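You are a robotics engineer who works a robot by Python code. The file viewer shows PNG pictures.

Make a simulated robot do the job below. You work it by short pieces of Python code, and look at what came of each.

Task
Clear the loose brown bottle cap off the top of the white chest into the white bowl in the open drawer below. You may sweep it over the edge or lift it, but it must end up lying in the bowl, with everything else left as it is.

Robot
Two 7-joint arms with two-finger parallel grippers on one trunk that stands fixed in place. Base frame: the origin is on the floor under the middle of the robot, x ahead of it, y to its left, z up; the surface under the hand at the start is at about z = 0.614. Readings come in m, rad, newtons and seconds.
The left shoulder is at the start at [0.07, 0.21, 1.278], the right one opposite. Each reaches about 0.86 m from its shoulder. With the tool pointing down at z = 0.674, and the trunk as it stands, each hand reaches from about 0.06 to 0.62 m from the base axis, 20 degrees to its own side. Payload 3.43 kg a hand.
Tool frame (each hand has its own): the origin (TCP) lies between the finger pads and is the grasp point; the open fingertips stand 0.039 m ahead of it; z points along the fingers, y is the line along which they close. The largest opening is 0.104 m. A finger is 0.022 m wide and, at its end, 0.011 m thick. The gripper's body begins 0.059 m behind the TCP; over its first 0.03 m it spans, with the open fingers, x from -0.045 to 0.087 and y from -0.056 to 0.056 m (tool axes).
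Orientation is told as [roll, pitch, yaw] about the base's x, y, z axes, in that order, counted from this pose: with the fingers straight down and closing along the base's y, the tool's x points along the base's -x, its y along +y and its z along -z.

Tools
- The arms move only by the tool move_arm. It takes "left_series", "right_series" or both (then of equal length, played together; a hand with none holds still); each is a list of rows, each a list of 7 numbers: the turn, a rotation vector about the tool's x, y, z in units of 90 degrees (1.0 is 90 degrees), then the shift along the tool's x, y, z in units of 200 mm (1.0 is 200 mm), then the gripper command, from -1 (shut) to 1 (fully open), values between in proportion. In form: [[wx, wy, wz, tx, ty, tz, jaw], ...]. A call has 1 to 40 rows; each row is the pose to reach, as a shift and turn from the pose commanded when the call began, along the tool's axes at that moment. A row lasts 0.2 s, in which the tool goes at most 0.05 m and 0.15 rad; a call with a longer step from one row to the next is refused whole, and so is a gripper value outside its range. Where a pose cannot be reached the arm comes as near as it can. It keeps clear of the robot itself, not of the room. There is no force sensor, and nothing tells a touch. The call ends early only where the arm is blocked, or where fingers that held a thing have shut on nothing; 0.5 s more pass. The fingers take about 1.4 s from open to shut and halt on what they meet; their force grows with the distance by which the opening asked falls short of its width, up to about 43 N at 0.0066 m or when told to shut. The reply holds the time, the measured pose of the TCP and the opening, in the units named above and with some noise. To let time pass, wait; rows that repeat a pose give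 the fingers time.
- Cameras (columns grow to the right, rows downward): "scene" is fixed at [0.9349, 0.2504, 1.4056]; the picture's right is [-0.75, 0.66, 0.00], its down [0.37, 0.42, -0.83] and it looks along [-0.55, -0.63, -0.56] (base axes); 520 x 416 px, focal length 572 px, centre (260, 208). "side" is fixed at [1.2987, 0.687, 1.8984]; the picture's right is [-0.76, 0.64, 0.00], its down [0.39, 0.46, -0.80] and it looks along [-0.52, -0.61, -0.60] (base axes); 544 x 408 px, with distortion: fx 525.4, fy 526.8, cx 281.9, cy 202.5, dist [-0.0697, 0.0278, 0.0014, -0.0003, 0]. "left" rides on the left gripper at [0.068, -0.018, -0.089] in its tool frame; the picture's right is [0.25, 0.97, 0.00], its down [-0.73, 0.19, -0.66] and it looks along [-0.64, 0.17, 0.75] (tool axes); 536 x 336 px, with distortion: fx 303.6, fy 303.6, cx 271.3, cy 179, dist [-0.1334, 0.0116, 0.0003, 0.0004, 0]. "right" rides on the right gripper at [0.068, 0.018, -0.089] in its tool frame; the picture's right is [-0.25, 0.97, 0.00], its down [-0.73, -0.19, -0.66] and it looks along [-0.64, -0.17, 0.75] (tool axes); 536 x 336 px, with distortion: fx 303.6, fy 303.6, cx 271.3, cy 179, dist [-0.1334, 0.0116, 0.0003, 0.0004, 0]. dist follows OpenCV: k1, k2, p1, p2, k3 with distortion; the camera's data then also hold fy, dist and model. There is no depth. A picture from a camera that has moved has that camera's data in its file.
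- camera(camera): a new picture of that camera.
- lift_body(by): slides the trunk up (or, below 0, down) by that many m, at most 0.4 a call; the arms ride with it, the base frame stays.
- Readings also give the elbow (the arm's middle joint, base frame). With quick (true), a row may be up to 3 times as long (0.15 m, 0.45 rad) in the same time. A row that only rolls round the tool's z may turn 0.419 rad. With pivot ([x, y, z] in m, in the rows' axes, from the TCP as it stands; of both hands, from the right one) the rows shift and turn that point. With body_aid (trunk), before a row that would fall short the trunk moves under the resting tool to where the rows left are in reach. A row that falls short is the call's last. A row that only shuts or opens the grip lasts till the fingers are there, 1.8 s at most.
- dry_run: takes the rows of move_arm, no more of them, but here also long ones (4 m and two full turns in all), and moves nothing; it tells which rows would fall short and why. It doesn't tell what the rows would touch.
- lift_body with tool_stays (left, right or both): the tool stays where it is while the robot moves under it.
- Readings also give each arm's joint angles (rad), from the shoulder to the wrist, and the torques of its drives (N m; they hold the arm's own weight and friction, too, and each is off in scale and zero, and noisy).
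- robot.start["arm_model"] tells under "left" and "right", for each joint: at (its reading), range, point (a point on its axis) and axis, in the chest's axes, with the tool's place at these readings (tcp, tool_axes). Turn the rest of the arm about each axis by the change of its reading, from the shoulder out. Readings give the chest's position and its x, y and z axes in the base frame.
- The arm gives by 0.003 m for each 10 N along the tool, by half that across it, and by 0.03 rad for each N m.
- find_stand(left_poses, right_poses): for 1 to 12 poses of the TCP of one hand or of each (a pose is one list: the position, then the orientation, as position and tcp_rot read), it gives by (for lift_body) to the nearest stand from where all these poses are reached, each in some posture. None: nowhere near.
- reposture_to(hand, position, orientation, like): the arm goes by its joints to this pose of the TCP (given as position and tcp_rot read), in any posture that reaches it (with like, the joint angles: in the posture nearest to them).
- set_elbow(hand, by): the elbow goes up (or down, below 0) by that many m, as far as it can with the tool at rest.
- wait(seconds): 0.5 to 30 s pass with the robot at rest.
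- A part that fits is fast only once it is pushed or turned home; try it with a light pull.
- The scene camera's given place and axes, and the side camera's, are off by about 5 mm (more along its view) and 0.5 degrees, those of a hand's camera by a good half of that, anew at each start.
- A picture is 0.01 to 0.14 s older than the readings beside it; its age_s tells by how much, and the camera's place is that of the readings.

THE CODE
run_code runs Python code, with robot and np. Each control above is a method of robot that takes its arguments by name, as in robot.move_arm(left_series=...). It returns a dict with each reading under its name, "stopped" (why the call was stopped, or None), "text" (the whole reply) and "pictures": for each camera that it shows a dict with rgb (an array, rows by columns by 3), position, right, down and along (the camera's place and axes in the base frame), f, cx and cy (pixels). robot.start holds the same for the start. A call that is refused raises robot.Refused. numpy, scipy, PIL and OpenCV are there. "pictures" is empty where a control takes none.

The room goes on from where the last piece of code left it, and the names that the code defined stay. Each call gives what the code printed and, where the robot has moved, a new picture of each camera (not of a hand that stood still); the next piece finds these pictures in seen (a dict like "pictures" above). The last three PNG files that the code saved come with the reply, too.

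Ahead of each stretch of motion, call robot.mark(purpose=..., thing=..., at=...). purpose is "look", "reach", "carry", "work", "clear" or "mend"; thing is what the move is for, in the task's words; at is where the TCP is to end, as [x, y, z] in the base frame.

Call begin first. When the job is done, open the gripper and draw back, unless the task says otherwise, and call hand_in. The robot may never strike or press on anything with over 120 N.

Request:
begin()

```text
The code runs in /workdir/runs/start0.
time_s: 0.0
left_position: [0.528, -0.0044, 1.2053]
left_tcp_rot: [0.002, 0.002, -0.001]
left_finger_gap: 0.1039
left_joint angles: [2.464, -0.127, -2.484, 1.491, -0.552, 0.951, -3.004]
left_joint torques: [15.77, 5.26, 1.97, -5.96, -0.09, 0.08, -0.12]
left_elbow: [0.31, 0.1441, 1.5361]
right_position: [0.3883, -0.4805, 1.0969]
right_tcp_rot: [0.003, 0.001, 0.003]
right_finger_gap: 0.1039
right_joint angles: [-0.375, 2.068, 0.213, 1.915, -1.215, 0.361, 2.129]
right_joint torques: [14.69, 14.6, 6.56, -2.27, -0.05, 0.05, -0.02]
right_elbow: [0.1636, -0.5148, 1.4284]
trunk travel left (down, up): [-0.773, 0.167]
chest position: [0.0055, -0.003, 1.2785]
chest axes: [[1.0, 0.0004, -0.0034], [-0.0004, 1.0, 0.0023], [0.0034, -0.0023, 1.0]]
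at 0 s; pictures: scene, right, left, side
```

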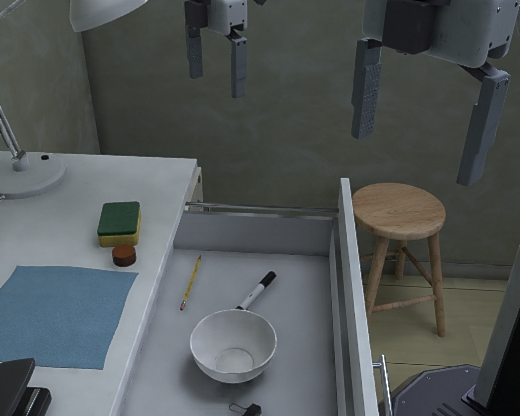

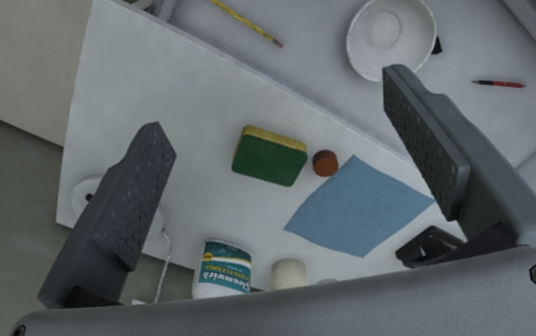

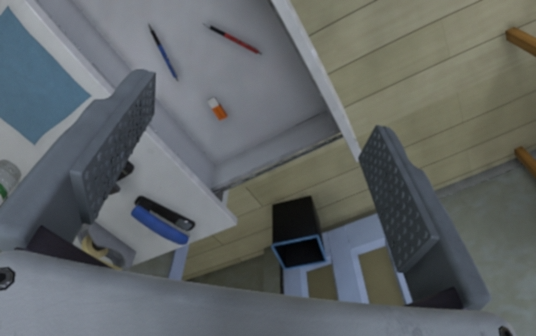

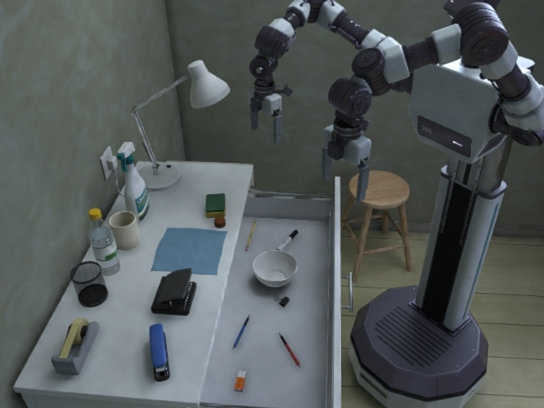

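```python
from PIL import Image
import cv2
S=robot.start
print(S.keys())
P=S['pictures']
for k,v in P.items():
    print(k,{a:(b if a!='rgb' else b.shape) for a,b in v.items()})
def crop(p,box,s,name):
    im=Image.fromarray(p['rgb']).crop(box); im=im.resize((im.width*s,im.height*s),Image.BICUBIC); im.save(name)
crop(P['scene'],(80,190,300,400),5,'a.png')
crop(P['right'],(220,0,460,220),5,'b.png')
crop(P['side'],(180,175,320,310),7,'c.png')
print(S['arm_model'])
```

```text
dict_keys(['stopped', 'text', 'time_s', 'left_position', 'left_tcp_rot', 'left_finger_gap', 'left_joint angles', 'left_joint torques', 'left_elbow', 'right_position', 'right_tcp_rot', 'right_finger_gap', 'right_joint angles', 'right_joint torques', 'right_elbow', 'trunk travel left (down, up)', 'chest position', 'chest axes', 'pictures', 'arm_model'])
scene {'position': array([0.9349, 0.2504, 1.4056]), 'right': array([-0.7536,  0.6573,  0.    ]), 'down': array([ 0.3655,  0.419 , -0.8312]), 'along': array([-0.5463, -0.6264, -0.556 ]), 'f': 571.5, 'cx': 260.0, 'cy': 208.0, 'age_s': 0.016, 'rgb': (416, 520, 3)}
right {'position': array([ 0.3199, -0.4628,  1.1859]), 'right': array([2.500e-01, 9.683e-01, 9.000e-04]), 'down': array([ 0.7302, -0.1892,  0.6565]), 'along': array([ 0.6357, -0.1635, -0.7544]), 'f': 303.6, 'cx': 271.3, 'cy': 179.0, 'fy': 303.6, 'dist': array([-0.1334,  0.0116,  0.0003,  0.0004,  0.    ]), 'model': 'radial', 'age_s': 0.03, 'rgb': (336, 536, 3)}
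left {'position': array([ 0.4609, -0.0225,  1.2944]), 'right': array([-0.2536,  0.9673,  0.0015]), 'down': array([0.7303, 0.1905, 0.6561]), 'along': array([ 0.6343,  0.1675, -0.7547]), 'f': 303.6, 'cx': 271.3, 'cy': 179.0, 'fy': 303.6, 'dist': array([-0.1334,  0.0116,  0.0003,  0.0004,  0.    ]), 'model': 'radial', 'age_s': 0.023, 'rgb': (336, 536, 3)}
side {'position': array([1.2987, 0.687 , 1.8984]), 'right': array([-0.7644,  0.6447,  0.    ]), 'down': array([ 0.387 ,  0.4588, -0.7999]), 'along': array([-0.5157, -0.6114, -0.6002]), 'f': 525.4, 'cx': 281.9, 'cy': 202.5, 'fy': 526.8, 'dist': array([-0.0697,  0.0278,  0.0014, -0.0003,  0.    ]), 'model': 'radial', 'age_s': 0.03, 'rgb': (408, 544, 3)}
{'left': {'at': [2.46493, -0.12758, -2.48413, 1.49051, -0.5517, 0.95103, -3.00458], 'range': [[-1.15192, 2.96706], [-0.40143, 2.56563], [-2.56563, 2.56563], [0.03491, 2.51327], [-1.46608, 1.46608], [-2.00713, 2.00713], [-3.00197, 3.00197]], 'point': [[0.0656, 0.1417, 0.0001], [0.0656, 0.2124, 0.0], [0.1315, 0.1991, 0.0826], [0.3025, 0.1495, 0.2587], [0.4578, 0.0098, 0.1744], [0.5191, 0.0013, 0.1308], [0.5194, 0.0011, 0.0758]], 'axis': [[0.0, -1.0, 0.0023], [-0.7818, 0.0014, 0.6235], [-0.6184, 0.1254, -0.7758], [0.5406, 0.7844, -0.3041], [-0.5707, 0.0763, -0.8176], [0.1364, 0.9907, -0.0028], [-0.0058, 0.0036, 1.0]], 'slides': [False, False, False, False, False, False, False], 'tcp': [0.5202, 0.0006, -0.0687], 'tool_axes': [[-1.0, -0.0002, -0.0058], [-0.0002, 1.0, -0.0036], [0.0058, -0.0036, -1.0]]}, 'right': {'at': [-0.37455, 2.06856, 0.21276, 1.9155, -1.21457, 0.36111, 2.1286], 'range': [[-1.15192, 2.96706], [-0.40143, 2.56563], [-2.56563, 2.56563], [0.03491, 2.51327], [-1.46608, 1.46608], [-2.00713, 2.00713], [-3.00197, 3.00197]], 'point': [[0.0656, -0.1359, 0.0008], [0.0656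, -0.2066, 0.0009], [0.0841, -0.3001, 0.0486], [0.1567, -0.5152, 0.1541], [0.3641, -0.452, 0.0931], [0.3787, -0.4749, 0.0225], [0.3791, -0.4751, -0.0325]], 'axis': [[0.0, -1.0, 0.0023], [-0.9319, 0.0008, 0.3627], [0.1732, -0.8777, 0.4469], [0.1147, 0.4686, 0.8759], [0.4935, -0.7921, 0.3592], [0.848, 0.5299, 0.0035], [0.0063, -0.0034, -1.0]], 'slides': [False, False, False, False, False, False, False], 'tcp': [0.38, -0.4756, -0.177], 'tool_axes': [[-1.0, -0.0007, -0.0063], [-0.0007, 1.0, -0.0034], [0.0063, -0.0034, -1.0]]}}
at 0 s; pictures: a.png, b.png, c.png
```

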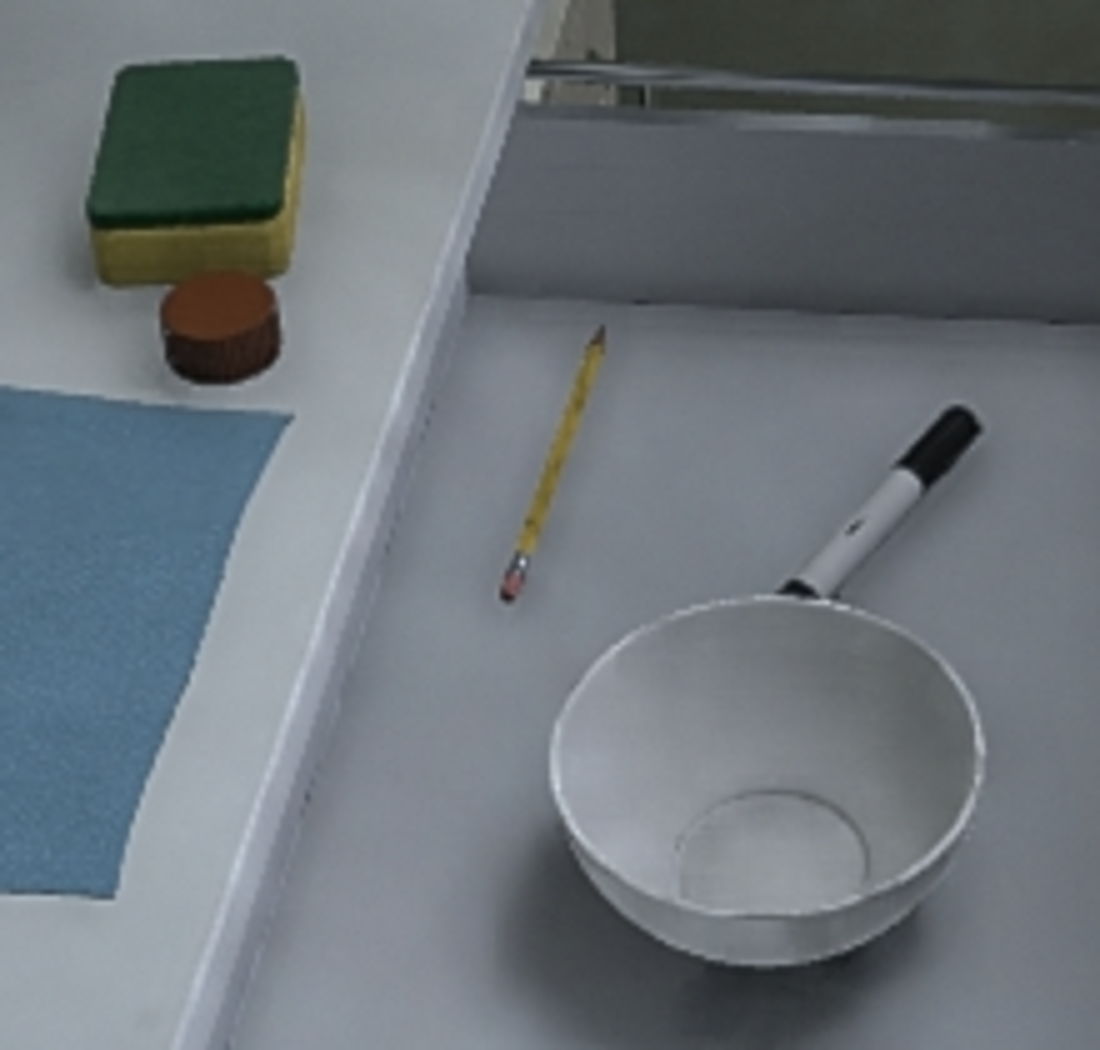

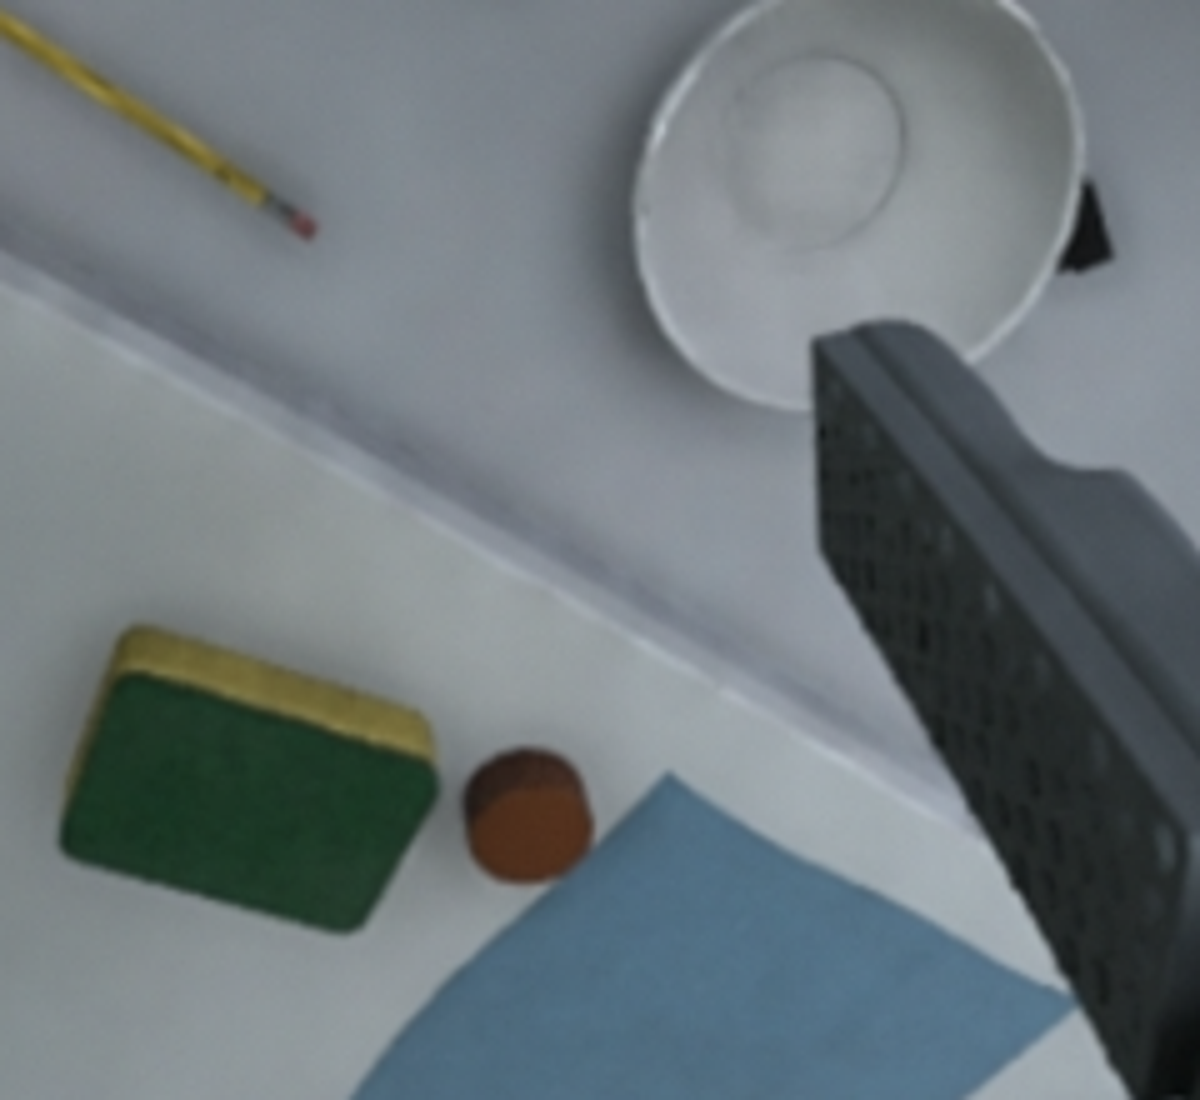

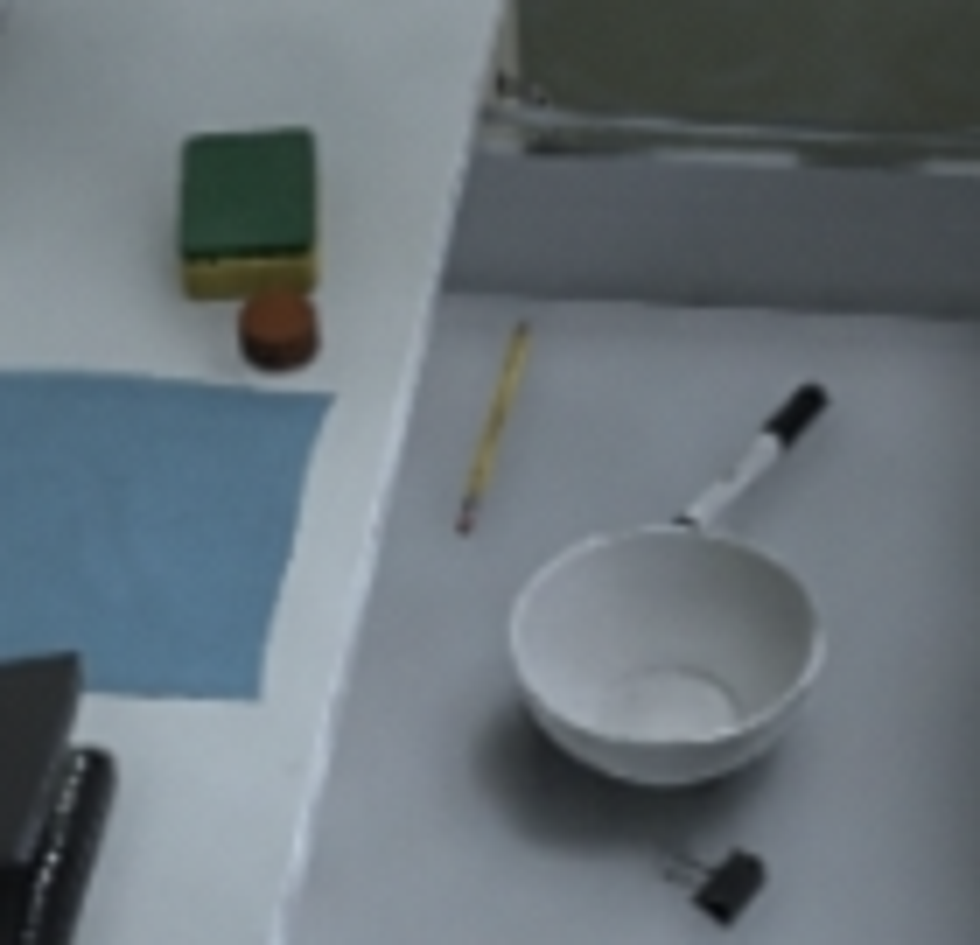

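```python
def ray(p,uv):
    K=np.array([[p['f'],0,p['cx']],[0,p.get('fy',p['f']),p['cy']],[0,0,1.]])
    d=np.array(p.get('dist',np.zeros(5)),float)
    n=cv2.undistortPointsIter(np.array([[uv]],float),K,d,None,None,(3,50,1e-9))[0,0]
    v=n[0]*p['right']+n[1]*p['down']+p['along']
    return np.array(p['position']),v/np.linalg.norm(v)
def proj(p,X):
    X=np.atleast_2d(X)-p['position']
    c=np.stack([X@p['right'],X@p['down'],X@p['along']],1)
    K=np.array([[p['f'],0,p['cx']],[0,p.get('fy',p['f']),p['cy']],[0,0,1.]])
    d=np.array(p.get('dist',np.zeros(5)),float)
    return cv2.projectPoints(c,np.zeros(3),np.zeros(3),K,d)[0][:,0]
def tri(obs):
    A=np.zeros((3,3));b=np.zeros(3);R=[ray(p,uv) for p,uv in obs]
    for o,v in R:
        M=np.eye(3)-np.outer(v,v);A+=M;b+=M@o
    X=np.linalg.solve(A,b)
    return X.round(4),[round(float(np.linalg.norm(np.cross(X-o,v))),4) for o,v in R]
def onz(p,uv,z):
    o,v=ray(p,uv);return o+v*(z-o[2])/v[2]
a=lambda x,y:(P['scene'],(80+x/5,190+y/5))
b=lambda x,y:(P['right'],(220+x/5,y/5))
c=lambda x,y:(P['side'],(180+x/7,175+y/7))
print('cap top',tri([a(219,305),b(530,836),c(279,315)]))
print('cloth corner',tri([a(295,416),b(670,771),c(335,395)]))
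print('cloth corner2',tri([a(115,898),b(1075,1000),c(260,698)]))
print('eraser',tri([a(508,598),b(312,233),c(463,530)]))
print('bowl bottom',tri([a(773,862),b(817,152),c(668,716)]))
print('sponge top near-edge cap side',tri([a(282,212),b(436,772),c(315,248)]))
print('sponge top far-edge cap side',tri([a(90,215),b(355,934),c(182,252)]))
print('sponge top near-edge far',tri([a(297,60),b(120,675),c(314,130)]))
print('sponge top far far',tri([a(120,68),b(58,852),c(184,136)]))
print('chest corner',tri([(P['scene'],(197,159)),(P['side'],(253,164))]))
```

```text
cap top (array([ 0.6109, -0.4513,  0.8347]), [0.0097, 0.0037, 0.0106])
cloth corner (array([ 0.6122, -0.4061,  0.8164]), [0.0092, 0.003, 0.0102])
cloth corner2 (array([ 0.75  , -0.2676,  0.8171]), [0.0094, 0.0042, 0.0109])
eraser (array([ 0.4935, -0.4837,  0.6086]), [0.0119, 0.0028, 0.0127])
bowl bottom (array([ 0.5044, -0.3005,  0.6198]), [0.0121, 0.0009, 0.0118])
sponge top near-edge cap side (array([ 0.5741, -0.4736,  0.8423]), [0.0092, 0.0044, 0.0102])
sponge top far-edge cap side (array([ 0.6255, -0.5079,  0.8462]), [0.0093, 0.0041, 0.01])
sponge top near-edge far (array([ 0.5213, -0.5496,  0.8434]), [0.0097, 0.0038, 0.0104])
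sponge top far far (array([ 0.5733, -0.5847,  0.8451]), [0.0098, 0.004, 0.0101])
chest corner (array([ 0.2265, -0.7837,  0.7258]), [0.0116, 0.0116])
at 0 s; pictures: none, as the robot has not moved
```

```python
pts={'cap':(a(219,305),b(530,836),c(279,315)),'cl':(a(295,416),b(670,771),c(335,395)),'cl2':(a(115,898),b(1075,1000),c(260,698)),'er':(a(508,598),b(312,233),c(463,530)),'bowl':(a(773,862),b(817,152),c(668,716))}
for k,(u,v,w) in pts.items():
    print(k,tri([u,v]),tri([v,w]))
from scipy.optimize import least_squares
rimA=[a(551,765),a(580,690),a(650,627),a(780,596),a(880,620),a(955,682),a(983,760),a(945,842),a(860,898),a(760,916),a(660,895),a(585,840)]
rimB=[b(636,210),b(657,130),b(700,60),b(765,3),b(1010,5),b(1060,65),b(1082,150),b(1062,250),b(1010,325),b(790,408),b(720,380),b(660,310)]
rimC=[c(511,635),c(540,570),c(600,535),c(680,524),c(760,548),c(808,595),c(822,645),c(785,705),c(720,736),c(660,741),c(590,724),c(535,685)]
def fit(rim):
    def res(q): return [np.linalg.norm(onz(p,uv,q[2])[:2]-q[:2])-q[3] for p,uv in rim]
    r=least_squares(res,[.5,-.3,.68,.07]);return r.x.round(4),np.abs(r.fun).max()
print(fit(rimA+rimB),fit(rimB+rimC))
for z in (.835,):
    print('cap dia',np.linalg.norm(onz(*a(161,308),z)-onz(*a(278,303),z)),np.linalg.norm(onz(*b(468,840),z)-onz(*b(593,830),z)))
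print('edge',onz(*b(0,275),.817),onz(*b(950,830),.817))
print('lamp shade', tri([(P['scene'],(72,29)),(P['side'],(191,106))]))
print('drawer front top', tri([(P['scene'],(345,179)),(P['side'],(337,177))]))
crop(P['side'],(100,0,400,260),4,'a.png')
```

```text
cap (array([ 0.6184, -0.4532,  0.8277]), [0.0012, 0.0012]) (array([ 0.6043, -0.4514,  0.8416]), [0.0041, 0.0041])
cl (array([ 0.6192, -0.4073,  0.8098]), [0.0005, 0.0005]) (array([ 0.6059, -0.4069,  0.8228]), [0.0039, 0.0039])
cl2 (array([ 0.7582, -0.2677,  0.8114]), [0.0009, 0.0009]) (array([ 0.7424, -0.2706,  0.8215]), [0.005, 0.005])
er (array([ 0.4995, -0.4874,  0.596 ]), [0.001, 0.001]) (array([ 0.488 , -0.4822,  0.6195]), [0.0049, 0.0049])
bowl (array([ 0.5099, -0.3005,  0.6093]), [0.0035, 0.0035]) (array([ 0.4983, -0.3014,  0.6284]), [0.0035, 0.0035])
(array([ 0.5105, -0.3017,  0.6675,  0.0748]), np.float64(0.005191520935263219)) (array([ 0.4979, -0.3032,  0.6844,  0.0737]), np.float64(0.00535979986706063))
cap dia 0.037336661942844525 0.03727597218781781
edge [ 0.42213658 -0.55315328  0.817     ] [ 0.65962046 -0.32132473  0.817     ]
lamp shade (array([ 0.5272, -0.6968,  1.1205]), [0.0064, 0.0064])
drawer front top (array([-0.0845, -0.582 ,  0.6336]), [0.0044, 0.0044])
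at 0 s; pictures: a.png
```

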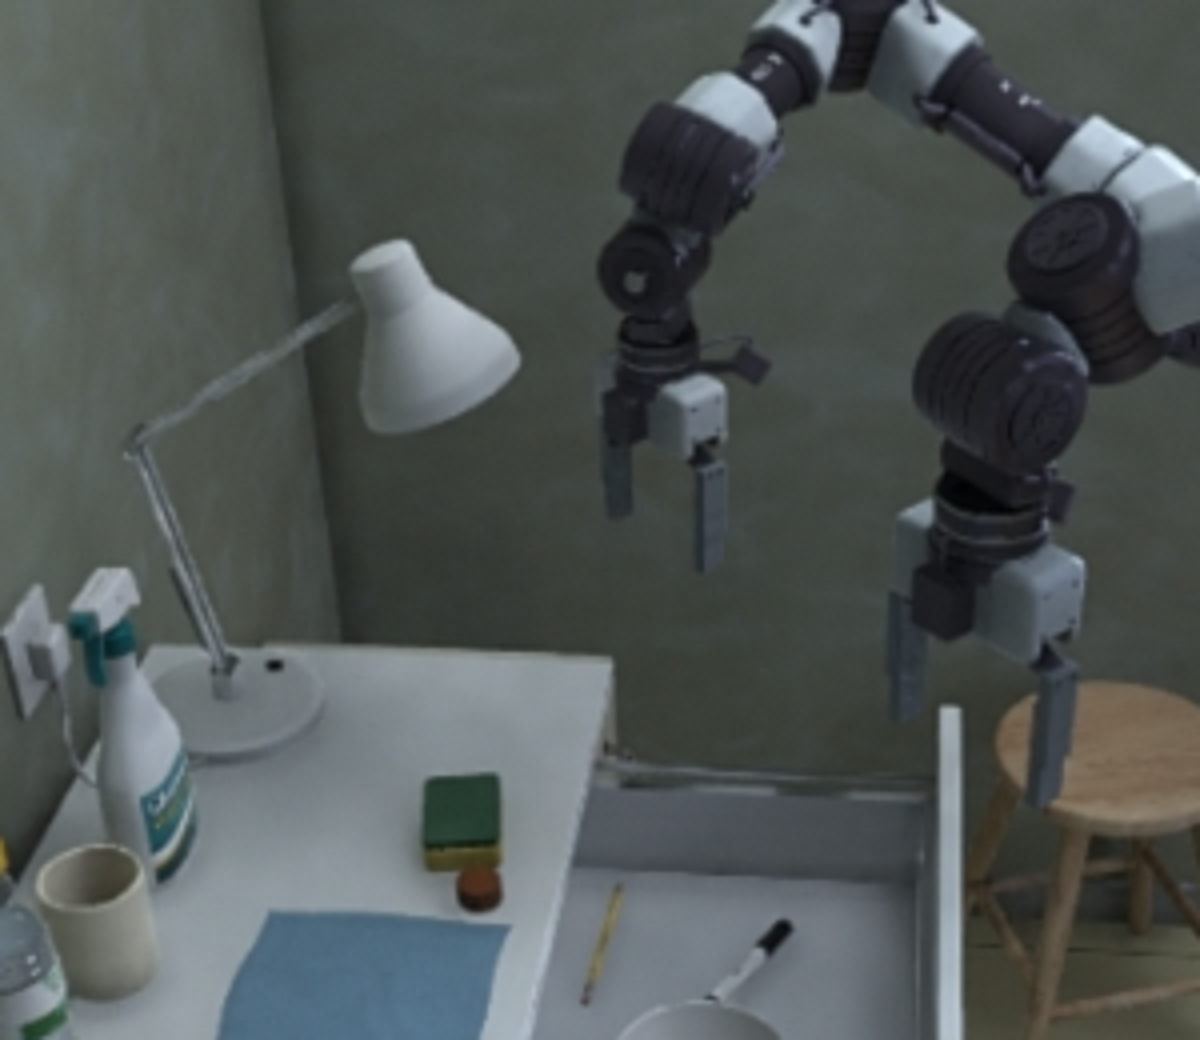

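```python
from scipy.spatial.transform import Rotation as Rot
R0=np.diag([-1.,1,-1])
def Rof(rpy): return Rot.from_euler('xyz',rpy).as_matrix()@R0
tips=[]
for h in ('right','left'):
    R=Rof(S[h+'_tcp_rot']);t=np.array(S[h+'_position'])
    for s in (-1,1): tips.append(t+R@np.array([0,s*.0575,.039]))
tips=np.array(tips)
print(proj(P['scene'],tips),proj(P['side'],tips))
crop(P['scene'],(40,0,280,120),5,'a.png')
crop(P['scene'],(320,90,520,230),5,'b.png')
```

```text
[[198.35828047  68.34876015]
 [240.94023565  87.21864015]
 [365.28539449 124.41895756]
 [471.28186166 169.1443434 ]] [[253.32450599 128.72632926]
 [275.71526388 142.19352977]
 [325.06406649 179.66951309]
 [359.23775202 200.99029662]]
at 0 s; pictures: a.png, b.png
```

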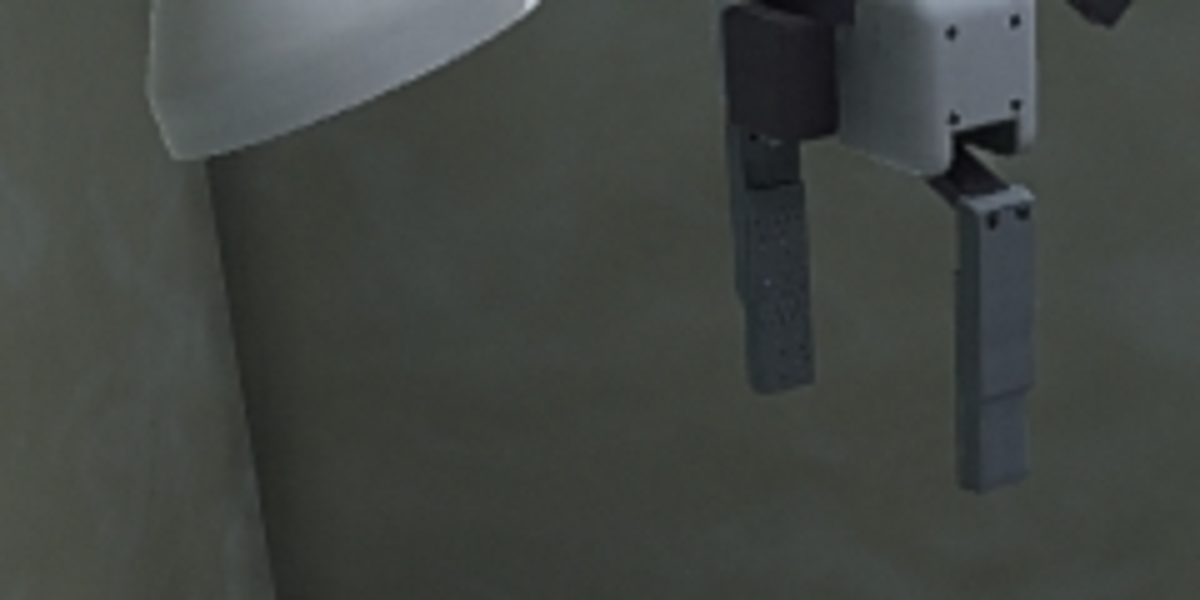

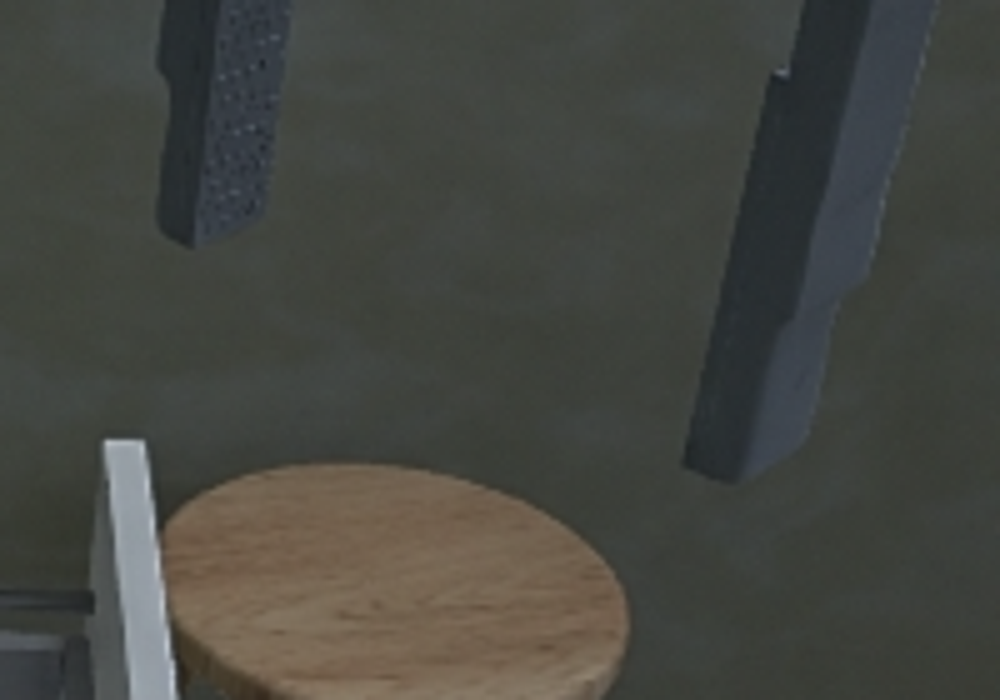

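```python
def adj(p,d):
    q=dict(p);M=np.stack([p['right'],p['down'],p['along']],1)
    q['position']=p['position']+M@d[:3];M=M@Rot.from_rotvec(d[3:]).as_matrix()
    q['right'],q['down'],q['along']=M.T;return q
A=lambda x,y:('scene',)+a(x,y);B=lambda x,y:('right',)+b(x,y);C=lambda x,y:('side',)+c(x,y)
sc=lambda u,v:('scene',P['scene'],(u,v));sd=lambda u,v:('side',P['side'],(u,v))
F={'cap':[A(219,305),B(530,836),C(279,315)],'cl':[A(295,416),B(670,771),C(335,395)],'cl2':[A(115,898),B(1075,1000),C(260,698)],
'er':[A(508,598),B(312,233),C(463,530)],'bowl':[A(773,862),B(817,152),C(668,716)],
's1':[A(282,212),B(436,772),C(315,248)],'s2':[A(90,215),B(355,934),C(182,252)],'s3':[A(297,60),B(120,675),C(314,130)],'s4':[A(120,68),B(58,852),C(184,136)],
'cl3':[sc(17.5,265.5),('right',P['right'],(284,229.5)),sd(167,228)],
'shadeL':[sc(75,31.5),sd(193.5,107)],'shadeR':[sc(148.5,-1),sd(230,90)],
'front':[sc(345,178),sd(337.4,176.7)],'corner':[sc(197,159),sd(253,164.5)],'button':[sc(45,157.5),sd(168.7,166.3)]}
known=[(tips[i],o) for i,o in enumerate([sc(196.2,76.5),sc(238.6,96),sc(362,135),sc(469.5,180.5)])]+[(tips[i],o) for i,o in enumerate([sd(254.7,128.5),sd(277,142),sd(326,179),sd(361.5,200.5)])]
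cams=['scene','side','right']
def BA():
    keys=list(F);x0=np.concatenate([np.zeros(18)]+[tri([o[1:] for o in F[k]])[0] for k in keys])
    def res(x):
        D=dict(zip(cams,x[:18].reshape(3,6)));r=[]
        for k,s in zip(cams,(1,1,.55)): r+=list(D[k]/(s*np.array([.005,.005,.008,.009,.009,.009])))
        for k,X in zip(keys,x[18:].reshape(-1,3)):
            for n,p,uv in F[k]: r+=list((proj(adj(p,D[n]),X)[0]-uv)/(2 if 'shade' in k else .7))
        for X,(n,p,uv) in known: r+=list((proj(adj(p,D[n]),X)[0]-uv)/1.2)
        r.append((x[18+3*keys.index('er')+2]-.6175)/.004)
        return r
    r=least_squares(res,x0,loss='soft_l1')
    print('cost',r.cost)
    return dict(zip(cams,r.x[:18].reshape(3,6))),dict(zip(keys,r.x[18:].reshape(-1,3)))
D,X=BA()
for k in D: print(k,D[k].round(4))
for k in X: print(k,X[k].round(4))
print(fit([(adj(p,D['scene']),uv) for p,uv in rimA]+[(adj(p,D['right']),uv) for p,uv in rimB]+[(adj(p,D['side']),uv) for p,uv in rimC]))
yaw=np.radians(52)
print(robot.find_stand(right_poses=[[.611,-.452,.93,0,0,yaw],[.611,-.452,.86,0,0,yaw],[.505,-.302,.9,0,0,yaw],[.505,-.302,.67,0,0,yaw]])['text'])
```

```text
cost 5.137437892954189
scene [ 0.0004 -0.0028  0.0033  0.0126  0.005  -0.0056]
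side [-0.0002 -0.     -0.0022 -0.0007 -0.0035  0.0055]
right [ 0.0012 -0.0016  0.0009 -0.0002  0.0006 -0.0024]
cap [ 0.608  -0.4528  0.8395]
cl [ 0.6088 -0.4081  0.8213]
cl2 [ 0.7464 -0.2709  0.8191]
er [ 0.4913 -0.4844  0.6172]
bowl [ 0.5014 -0.3031  0.6262]
s1 [ 0.5713 -0.4748  0.848 ]
s2 [ 0.6225 -0.5088  0.8515]
s3 [ 0.5191 -0.5493  0.8502]
s4 [ 0.5709 -0.5843  0.8513]
cl3 [ 0.7487 -0.5474  0.8246]
shadeL [ 0.532  -0.6737  1.1316]
shadeR [ 0.4194 -0.6195  1.1766]
front [ 0.1007 -0.4224  0.7992]
corner [ 0.2903 -0.693   0.8003]
button [ 0.5738 -0.8319  0.8452]
(array([ 0.5014, -0.3046,  0.6828,  0.0735]), np.float64(0.0025668525546438947))
by: -0.2
at 4 s; pictures: scene, side
```

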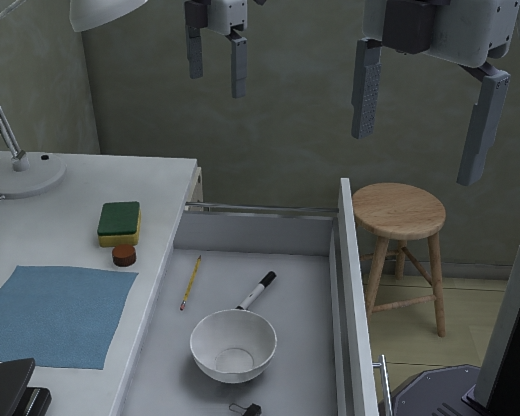

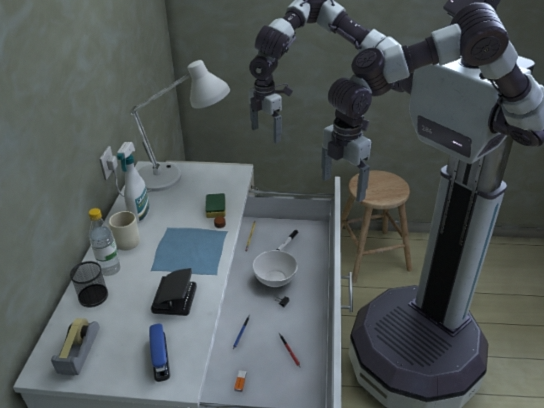

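```python
cur={'p':np.array(S['right_position']),'R':Rof(S['right_tcp_rot'])}
def mkrows(poses,c=None):
    c=c or cur
    return [list(Rot.from_matrix(c['R'].T@R).as_rotvec()/(np.pi/2))+list(c['R'].T@(np.array(p)-c['p'])/.2)+[j] for p,R,j in poses]
Rg=Rof([0,0,np.radians(52)])
up=np.array([0,0,.2])
way=[[.608,-.453,.93],[.608,-.453,.86],[.608,-.453,.905],[.501,-.304,.89],[.501,-.304,.665]]
print(robot.dry_run(right_series=mkrows([(np.array(w)+up,Rg,.3) for w in way]))['text'])
```

```text
right hand would fall short: row 1, 2, 3, 5 (row 1: joint 1, 2, 5 at its end (1 is at the shoulder); short by 0.018 m and 0.07 rad; another posture of the arm reaches the last pose; with body_aid the robot looks for a place from which the rows are in reach)
at 7 s; pictures: scene, side
```

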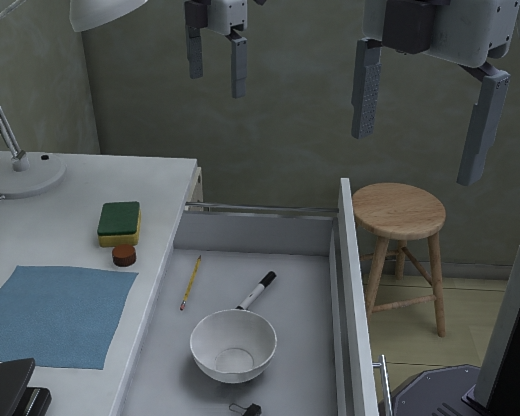

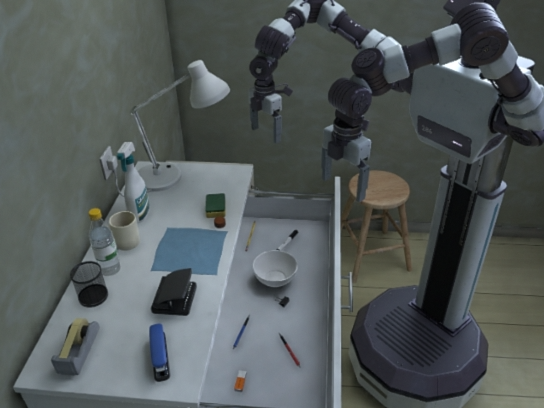

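```python
AM=S['arm_model']['right']
Cp=np.array(S['chest position']);CR=np.array(S['chest axes']).T
lo,hi=np.array(AM['range']).T
def fk(q,dz=0):
    R=np.eye(3);t=np.zeros(3);pts=[]
    for i in range(7):
        p=np.array(AM['point'][i]);ax=np.array(AM['axis'][i]);ax=ax/np.linalg.norm(ax)
        pts.append(R@p+t)
        Ri=cv2.Rodrigues(ax*(q[i]-AM['at'][i]))[0]
        t=t+R@(p-Ri@p);R=R@Ri
    o=Cp+[0,0,dz]
    return o+CR@(R@AM['tcp']+t),CR@R@np.array(AM['tool_axes']).T,o+np.array(pts)@CR.T
q0=np.array(S['right_joint angles'])
print(fk(q0)[0],fk(q0)[2][3])
def ik(p,R,q,dz,m=.06):
    def res(x):
        pp,RR,_=fk(x,dz)
        return np.r_[pp-p,.25*cv2.Rodrigues(R.T@RR)[0].ravel(),.001*(x-q)]
    r=least_squares(res,np.clip(q,lo+m+1e-4,hi-m-1e-4),bounds=(lo+m,hi-m),max_nfev=60)
    return r.x,np.linalg.norm(r.fun[:6])
np.set_printoptions(precision=3,suppress=True,linewidth=150)
for dz in (0,-.05,-.1,-.15,-.2,-.25,-.3):
    q=q0;print('dz',dz)
    for w in way:
        q,e=ik(np.array(w),Rg,q,dz);print('  ',w,q,round(e,4),fk(q,dz)[2][3])
```

```text
[ 0.38503007 -0.47816592  1.09893708] [ 0.16293599 -0.5185864   1.43068636]
dz 0
   [0.608, -0.453, 0.93] [-1.092  2.506  0.154  1.393 -0.378  0.447  1.505] 0.0672 [ 0.341 -0.417  1.385]
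   [0.608, -0.453, 0.86] [-1.092  2.506  0.058  1.509 -0.243  0.308  1.562] 0.114 [ 0.34  -0.419  1.384]
   [0.608, -0.453, 0.905] [-1.092  2.506  0.114  1.438 -0.319  0.394  1.532] 0.0827 [ 0.34  -0.418  1.385]
   [0.501, -0.304, 0.89] [-1.092  2.506  0.31   1.867 -0.467  0.101  1.721] 0.0568 [ 0.343 -0.413  1.387]
   [0.501, -0.304, 0.665] [-1.092  2.506  0.031  1.955 -0.148 -0.037  1.661] 0.2515 [ 0.339 -0.42   1.384]
dz -0.05
   [0.608, -0.453, 0.93] [-1.092  2.506  0.258  1.289 -0.544  0.556  1.415] 0.0414 [ 0.342 -0.414  1.336]
   [0.608, -0.453, 0.86] [-1.092  2.506  0.121  1.429 -0.33   0.404  1.527] 0.0795 [ 0.341 -0.417  1.335]
   [0.608, -0.453, 0.905] [-1.092  2.506  0.201  1.343 -0.452  0.503  1.467] 0.0533 [ 0.342 -0.416  1.336]
   [0.501, -0.304, 0.89] [-1.092  2.506  0.449  1.827 -0.648  0.172  1.726] 0.0232 [ 0.344 -0.41   1.34 ]
   [0.501, -0.304, 0.665] [-1.092  2.506  0.066  1.943 -0.181 -0.022  1.671] 0.2052 [ 0.34  -0.419  1.334]
dz -0.1
   [0.608, -0.453, 0.93] [-1.092  2.506  0.404  1.171 -0.789  0.635  1.263] 0.0248 [ 0.344 -0.411  1.289]
   [0.608, -0.453, 0.86] [-1.092  2.506  0.212  1.333 -0.469  0.514  1.458] 0.0508 [ 0.342 -0.415  1.286]
   [0.608, -0.453, 0.905] [-1.092  2.506  0.326  1.232 -0.657  0.602  1.347] 0.0318 [ 0.343 -0.413  1.288]
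   [0.501, -0.304, 0.89] [-1.074  2.506  0.595  1.788 -0.85   0.254  1.712] 0.0 [ 0.343 -0.407  1.298]
   [0.501, -0.304, 0.665] [-1.092  2.506  0.111  1.928 -0.228 -0.001  1.684] 0.16 [ 0.34  -0.418  1.285]
dz -0.15
   [0.608, -0.453, 0.93] [-1.092  2.506  0.582  1.041 -1.083  0.65   1.062] 0.0182 [ 0.345 -0.407  1.242]
   [0.608, -0.453, 0.86] [-1.092  2.506  0.341  1.22  -0.683  0.61   1.331] 0.0302 [ 0.343 -0.412  1.238]
   [0.608, -0.453, 0.905] [-1.092  2.506  0.49   1.108 -0.934  0.653  1.166] 0.0203 [ 0.345 -0.409  1.241]
   [0.501, -0.304, 0.89] [-0.983  2.474  0.667  1.808 -0.975  0.326  1.694] 0.0 [ 0.326 -0.415  1.27 ]
   [0.501, -0.304, 0.665] [-1.092  2.506  0.171  1.909 -0.296  0.029  1.699] 0.1165 [ 0.341 -0.416  1.235]
dz -0.2
   [0.608, -0.453, 0.93] [-1.092  2.506  0.787  0.903 -1.366  0.581  0.858] 0.0202 [ 0.346 -0.403  1.197]
   [0.608, -0.453, 0.86] [-1.092  2.506  0.508  1.095 -0.963  0.654  1.145] 0.0197 [ 0.345 -0.409  1.191]
   [0.608, -0.453, 0.905] [-1.092  2.506  0.681  0.973 -1.228  0.627  0.957] 0.0183 [ 0.346 -0.405  1.195]
   [0.501, -0.304, 0.89] [-0.974  2.41   0.883  1.784 -1.223  0.367  1.628] 0.0 [ 0.313 -0.429  1.22 ]
   [0.501, -0.304, 0.665] [-1.092  2.506  0.256  1.883 -0.398  0.073  1.715] 0.0757 [ 0.342 -0.414  1.186]
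dz -0.25
   [0.608, -0.453, 0.93] [-0.992  2.506  0.761  0.926 -1.406  0.607  0.845] 0.0306 [ 0.333 -0.404  1.173]
   [0.608, -0.453, 0.86] [-1.092  2.506  0.702  0.959 -1.257  0.619  0.936] 0.0186 [ 0.346 -0.405  1.145]
   [0.608, -0.453, 0.905] [-1.054  2.506  0.798  0.897 -1.406  0.581  0.834] 0.0247 [ 0.341 -0.403  1.158]
   [0.501, -0.304, 0.89] [-0.944  2.398  1.025  1.735 -1.405  0.425  1.565] 0.0 [ 0.306 -0.431  1.179]
   [0.501, -0.304, 0.665] [-1.092  2.506  0.375  1.848 -0.55   0.134  1.726] 0.0392 [ 0.344 -0.411  1.138]
dz -0.3
   [0.608, -0.453, 0.93] [-0.876  2.506  0.704  0.974 -1.406  0.648  0.861] 0.0449 [ 0.314 -0.405  1.151]
   [0.608, -0.453, 0.86] [-1.041  2.506  0.79   0.903 -1.406  0.586  0.837] 0.0258 [ 0.34  -0.403  1.111]
   [0.608, -0.453, 0.905] [-0.933  2.506  0.73   0.952 -1.406  0.629  0.854] 0.0374 [ 0.324 -0.404  1.138]
   [0.501, -0.304, 0.89] [-0.798  2.46   0.927  1.684 -1.406  0.558  1.52 ] 0.0 [ 0.292 -0.414  1.169]
   [0.501, -0.304, 0.665] [-1.092  2.506  0.532  1.802 -0.758  0.212  1.72 ] 0.0091 [ 0.345 -0.408  1.091]
at 7 s; pictures: none, as the robot has not moved
```

```python
rng=np.random.default_rng(0)
for dz in (-.1,-.2):
    sols=[]
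    for i in range(30):
        q,e=ik(np.array(way[0]),Rg,rng.uniform(lo,hi),dz,m=.1)
        if e<.001: sols.append(q)
    print('dz',dz)
    for q in sorted(sols,key=lambda q:np.linalg.norm(q-q0)): print(q,round(np.linalg.norm(q-q0),2),fk(q,dz)[2][3])
```

```text
dz -0.1
[ 1.748  0.547 -2.236  0.59  -1.366  0.557  0.713] 4.08 [ 0.385 -0.374  1.216]
[ 1.78   0.557 -2.317  0.664 -1.299  0.604  0.788] 4.09 [ 0.382 -0.378  1.224]
[ 1.837  0.561 -2.466  0.777 -1.163  0.682  0.921] 4.15 [ 0.377 -0.382  1.238]
[ 1.836  0.56  -2.466  0.776 -1.164  0.683  0.921] 4.15 [ 0.377 -0.382  1.238]
[ 1.836  0.56  -2.466  0.775 -1.164  0.683  0.92 ] 4.15 [ 0.377 -0.382  1.238]
[1.894 0.274 2.466 0.94  0.852 0.796 2.432] 4.35 [ 0.398 -0.324  1.263]
[1.894 0.274 2.466 0.94  0.852 0.796 2.432] 4.35 [ 0.398 -0.324  1.263]
[1.798 0.269 2.248 0.764 1.179 0.674 2.711] 4.43 [ 0.403 -0.327  1.236]
[1.729 0.294 2.099 0.592 1.364 0.558 2.902] 4.49 [ 0.402 -0.337  1.216]
dz -0.2
[2.066 0.292 2.466 0.9   0.944 0.991 2.506] 4.52 [ 0.377 -0.33   1.217]
[2.066 0.292 2.466 0.9   0.944 0.991 2.506] 4.52 [ 0.377 -0.33   1.217]
[2.066 0.292 2.466 0.9   0.944 0.991 2.506] 4.52 [ 0.377 -0.33   1.217]
[2.066 0.292 2.466 0.899 0.944 0.991 2.507] 4.52 [ 0.377 -0.33   1.217]
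[2.061 0.293 2.456 0.889 0.966 0.987 2.525] 4.53 [ 0.377 -0.33   1.216]
[2.054 0.294 2.445 0.876 0.993 0.983 2.547] 4.53 [ 0.378 -0.331  1.214]
[2.033 0.299 2.412 0.831 1.075 0.968 2.618] 4.56 [ 0.38  -0.334  1.207]
at 7 s; pictures: none, as the robot has not moved
```

```python
qA=np.array([1.836,0.56,-2.466,0.775,-1.164,0.683,0.92]);qB=np.array([1.894,0.274,2.466,0.94,0.852,0.796,2.432])
for nm,qs in (('A',qA),('B',qB)):
  for dz in (-.1,-.2,-.25):
    q=qs;print(nm,'dz',dz)
    for w in way:
        q,e=ik(np.array(w),Rg,q,dz);print('  ',w,q,round(e,4),fk(q,dz)[2][3])
  for s in np.linspace(0,1,9):
    p,R,pt=fk(q0+s*(qs-q0),-.1);print('   path',p,R[:,2],pt[3],pt[5])
def Rl(yaw,lean): return Rot.from_euler('z',yaw,degrees=True).as_matrix()@Rot.from_euler('y',-lean,degrees=True).as_matrix()@R0
for lean in (10,15,20,30):
  for dz in (-.15,-.2,-.25,-.3):
    q=q0;es=[]
    R=Rl(50,lean)
    for w in way:
        w=np.array(w)-[0,0,.03]-.03*R[:,2]
        q,e=ik(w,R,q,dz);es.append(e)
    print(lean,dz,R[:,2],np.array(es))
```

```text
A dz -0.1
   [0.608, -0.453, 0.93] [ 1.836  0.56  -2.466  0.775 -1.164  0.683  0.92 ] 0.0 [ 0.377 -0.382  1.238]
   [0.608, -0.453, 0.86] [ 1.703  0.561 -2.471  0.763 -1.005  0.652  1.008] 0.0 [ 0.382 -0.382  1.196]
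   [0.608, -0.453, 0.905] [ 1.791  0.566 -2.458  0.78  -1.112  0.663  0.952] 0.0 [ 0.379 -0.384  1.223]
   [0.501, -0.304, 0.89] [ 1.939  0.739 -2.272  1.76  -1.085  0.184  1.635] 0.0 [ 0.338 -0.432  1.261]
   [0.501, -0.304, 0.665] [ 1.378  0.597 -2.259  1.327 -0.761  0.017  1.459] 0.0 [ 0.369 -0.39   1.101]
A dz -0.2
   [0.608, -0.453, 0.93] [ 1.973  0.492 -2.506  0.641 -1.406  0.788  0.715] 0.0049 [ 0.377 -0.361  1.182]
   [0.608, -0.453, 0.86] [ 1.851  0.539 -2.403  0.68  -1.308  0.678  0.794] 0.0 [ 0.38  -0.374  1.144]
   [0.608, -0.453, 0.905] [ 1.908  0.478 -2.506  0.585 -1.391  0.803  0.701] 0.0 [ 0.385 -0.357  1.163]
   [0.501, -0.304, 0.89] [ 2.129  0.751 -2.185  1.776 -1.281  0.346  1.614] 0.0 [ 0.315 -0.434  1.21 ]
   [0.501, -0.304, 0.665] [ 1.613  0.697 -2.237  1.581 -0.932  0.027  1.545] 0.0 [ 0.359 -0.419  1.072]
A dz -0.25
   [0.608, -0.453, 0.93] [ 2.107  0.526 -2.506  0.771 -1.406  0.752  0.776] 0.0187 [ 0.355 -0.372  1.169]
   [0.608, -0.453, 0.86] [ 1.913  0.474 -2.506  0.575 -1.406  0.806  0.686] 0.0006 [ 0.385 -0.356  1.115]
   [0.608, -0.453, 0.905] [ 2.043  0.51  -2.506  0.712 -1.406  0.768  0.748] 0.0113 [ 0.366 -0.367  1.152]
   [0.501, -0.304, 0.89] [ 2.241  0.724 -2.198  1.746 -1.34   0.452  1.581] 0.0 [ 0.303 -0.426  1.19 ]
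   [0.501, -0.304, 0.665] [ 1.741  0.724 -2.246  1.67  -1.     0.074  1.588] 0.0 [ 0.352 -0.427  1.058]
   path [ 0.385 -0.478  0.999] [ 0.003 -0.001 -1.   ] [ 0.163 -0.519  1.331] [ 0.384 -0.478  1.198]
   path [ 0.348 -0.529  0.957] [ 0.038  0.158 -0.987] [ 0.112 -0.549  1.28 ] [ 0.341 -0.56   1.154]
   path [ 0.328 -0.533  0.891] [ 0.064  0.336 -0.94 ] [ 0.093 -0.564  1.212] [ 0.315 -0.6    1.078]
   path [ 0.333 -0.5    0.822] [ 0.054  0.491 -0.87 ] [ 0.11  -0.562  1.147] [ 0.322 -0.598  0.996]
   path [ 0.36  -0.45   0.772] [-0.004  0.586 -0.811] [ 0.159 -0.546  1.101] [ 0.361 -0.567  0.934]
   path [ 0.402 -0.407  0.749] [-0.09   0.592 -0.801] [ 0.225 -0.517  1.085] [ 0.42  -0.525  0.909]
   path [ 0.458 -0.391  0.758] [-0.153  0.492 -0.857] [ 0.294 -0.478  1.106] [ 0.489 -0.49   0.929]
   path [ 0.53  -0.41   0.812] [-0.134  0.288 -0.948] [ 0.349 -0.432  1.16 ] [ 0.557 -0.467  1.001]
   path [ 0.608 -0.453  0.93 ] [-0. -0. -1.] [ 0.377 -0.382  1.237] [ 0.608 -0.453  1.129]
B dz -0.1
   [0.608, -0.453, 0.93] [1.894 0.274 2.466 0.939 0.852 0.797 2.432] 0.0 [ 0.398 -0.324  1.263]
   [0.608, -0.453, 0.86] [1.739 0.292 2.495 0.857 0.826 0.714 2.448] 0.0 [ 0.405 -0.329  1.211]
   [0.608, -0.453, 0.905] [1.817 0.272 2.414 0.881 0.932 0.734 2.507] 0.0 [ 0.403 -0.324  1.239]
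   [0.501, -0.304, 0.89] [ 1.994 -0.229  2.375  1.792  0.811  0.264  2.31 ] 0.0 [ 0.4   -0.149  1.303]
   [0.501, -0.304, 0.665] [ 1.432 -0.148  2.403  1.337  0.711  0.04   2.538] 0.0 [ 0.419 -0.177  1.108]
B dz -0.2
   [0.608, -0.453, 0.93] [2.073 0.292 2.478 0.912 0.915 0.996 2.483] 0.0 [ 0.376 -0.329  1.219]
   [0.608, -0.453, 0.86] [1.957 0.274 2.471 0.955 0.851 0.85  2.425] 0.0 [ 0.392 -0.324  1.184]
   [0.608, -0.453, 0.905] [2.038 0.282 2.477 0.943 0.876 0.94  2.445] 0.0 [ 0.382 -0.326  1.209]
   [0.501, -0.304, 0.89] [ 2.257 -0.211  2.418  1.836  0.765  0.489  2.272] 0.0 [ 0.357 -0.155  1.284]
   [0.501, -0.304, 0.665] [ 1.732 -0.145  2.506  1.618  0.655  0.122  2.352] 0.0 [ 0.425 -0.176  1.112]
B dz -0.25
   [0.608, -0.453, 0.93] [2.099 0.353 2.506 0.728 1.124 1.144 2.7  ] 0.0003 [ 0.366 -0.349  1.173]
   [0.608, -0.453, 0.86] [1.991 0.288 2.374 0.832 1.098 0.904 2.63 ] 0.0 [ 0.385 -0.331  1.145]
   [0.608, -0.453, 0.905] [2.06  0.328 2.442 0.764 1.131 1.047 2.685] 0.0 [ 0.373 -0.342  1.164]
   [0.501, -0.304, 0.89] [ 2.282 -0.276  2.25   1.796  0.982  0.567  2.352] 0.0 [ 0.347 -0.135  1.242]
   [0.501, -0.304, 0.665] [ 1.8   -0.222  2.366  1.695  0.81   0.138  2.369] 0.0 [ 0.418 -0.152  1.088]
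   path [ 0.385 -0.478  0.999] [ 0.003 -0.001 -1.   ] [ 0.163 -0.519  1.331] [ 0.384 -0.478  1.198]
   path [ 0.511 -0.426  1.195] [ 0.673  0.368 -0.641] [ 0.108 -0.548  1.285] [ 0.377 -0.5    1.323]
   path [ 0.452 -0.453  1.46 ] [0.836 0.52  0.173] [ 0.085 -0.563  1.221] [ 0.286 -0.557  1.426]
   path [ 0.221 -0.564  1.603] [0.363 0.387 0.848] [ 0.101 -0.564  1.154] [ 0.149 -0.641  1.434]
   path [-0.024 -0.711  1.508] [-0.388  0.065  0.919] [ 0.153 -0.548  1.103] [ 0.053 -0.724  1.324]
   path [-0.1   -0.816  1.229] [-0.886 -0.25   0.391] [ 0.229 -0.515  1.085] [ 0.077 -0.766  1.151]
   path [ 0.06  -0.813  0.949] [-0.859 -0.381 -0.341] [ 0.309 -0.466  1.11 ] [ 0.231 -0.737  1.017]
   path [ 0.355 -0.682  0.836] [-0.447 -0.272 -0.852] [ 0.372 -0.401  1.173] [ 0.444 -0.627  1.006]
   path [ 0.608 -0.453  0.93 ] [ 0.001  0.    -1.   ] [ 0.398 -0.324  1.263] [ 0.608 -0.453  1.129]
10 -0.15 [ 0.112  0.133 -0.985] [0.    0.009 0.    0.    0.105]
10 -0.2 [ 0.112  0.133 -0.985] [0.   0.   0.   0.   0.06]
10 -0.25 [ 0.112  0.133 -0.985] [0.009 0.    0.004 0.    0.018]
10 -0.3 [ 0.112  0.133 -0.985] [0.023 0.005 0.015 0.    0.   ]
15 -0.15 [ 0.166  0.198 -0.966] [0.    0.003 0.    0.    0.102]
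15 -0.2 [ 0.166  0.198 -0.966] [0.    0.    0.    0.    0.056]
15 -0.25 [ 0.166  0.198 -0.966] [0.    0.    0.    0.    0.012]
15 -0.3 [ 0.166  0.198 -0.966] [0.012 0.    0.005 0.    0.   ]
20 -0.15 [ 0.22   0.262 -0.94 ] [0.    0.002 0.    0.    0.102]
20 -0.2 [ 0.22   0.262 -0.94 ] [0.    0.    0.    0.    0.055]
20 -0.25 [ 0.22   0.262 -0.94 ] [0.    0.    0.    0.    0.009]
20 -0.3 [ 0.22   0.262 -0.94 ] [0. 0. 0. 0. 0.]
30 -0.15 [ 0.321  0.383 -0.866] [0.    0.005 0.    0.    0.107]
30 -0.2 [ 0.321  0.383 -0.866] [0.   0.   0.   0.   0.06]
30 -0.25 [ 0.321  0.383 -0.866] [0.    0.    0.    0.    0.014]
30 -0.3 [ 0.321  0.383 -0.866] [0. 0. 0. 0. 0.]
at 7 s; pictures: none, as the robot has not moved
```

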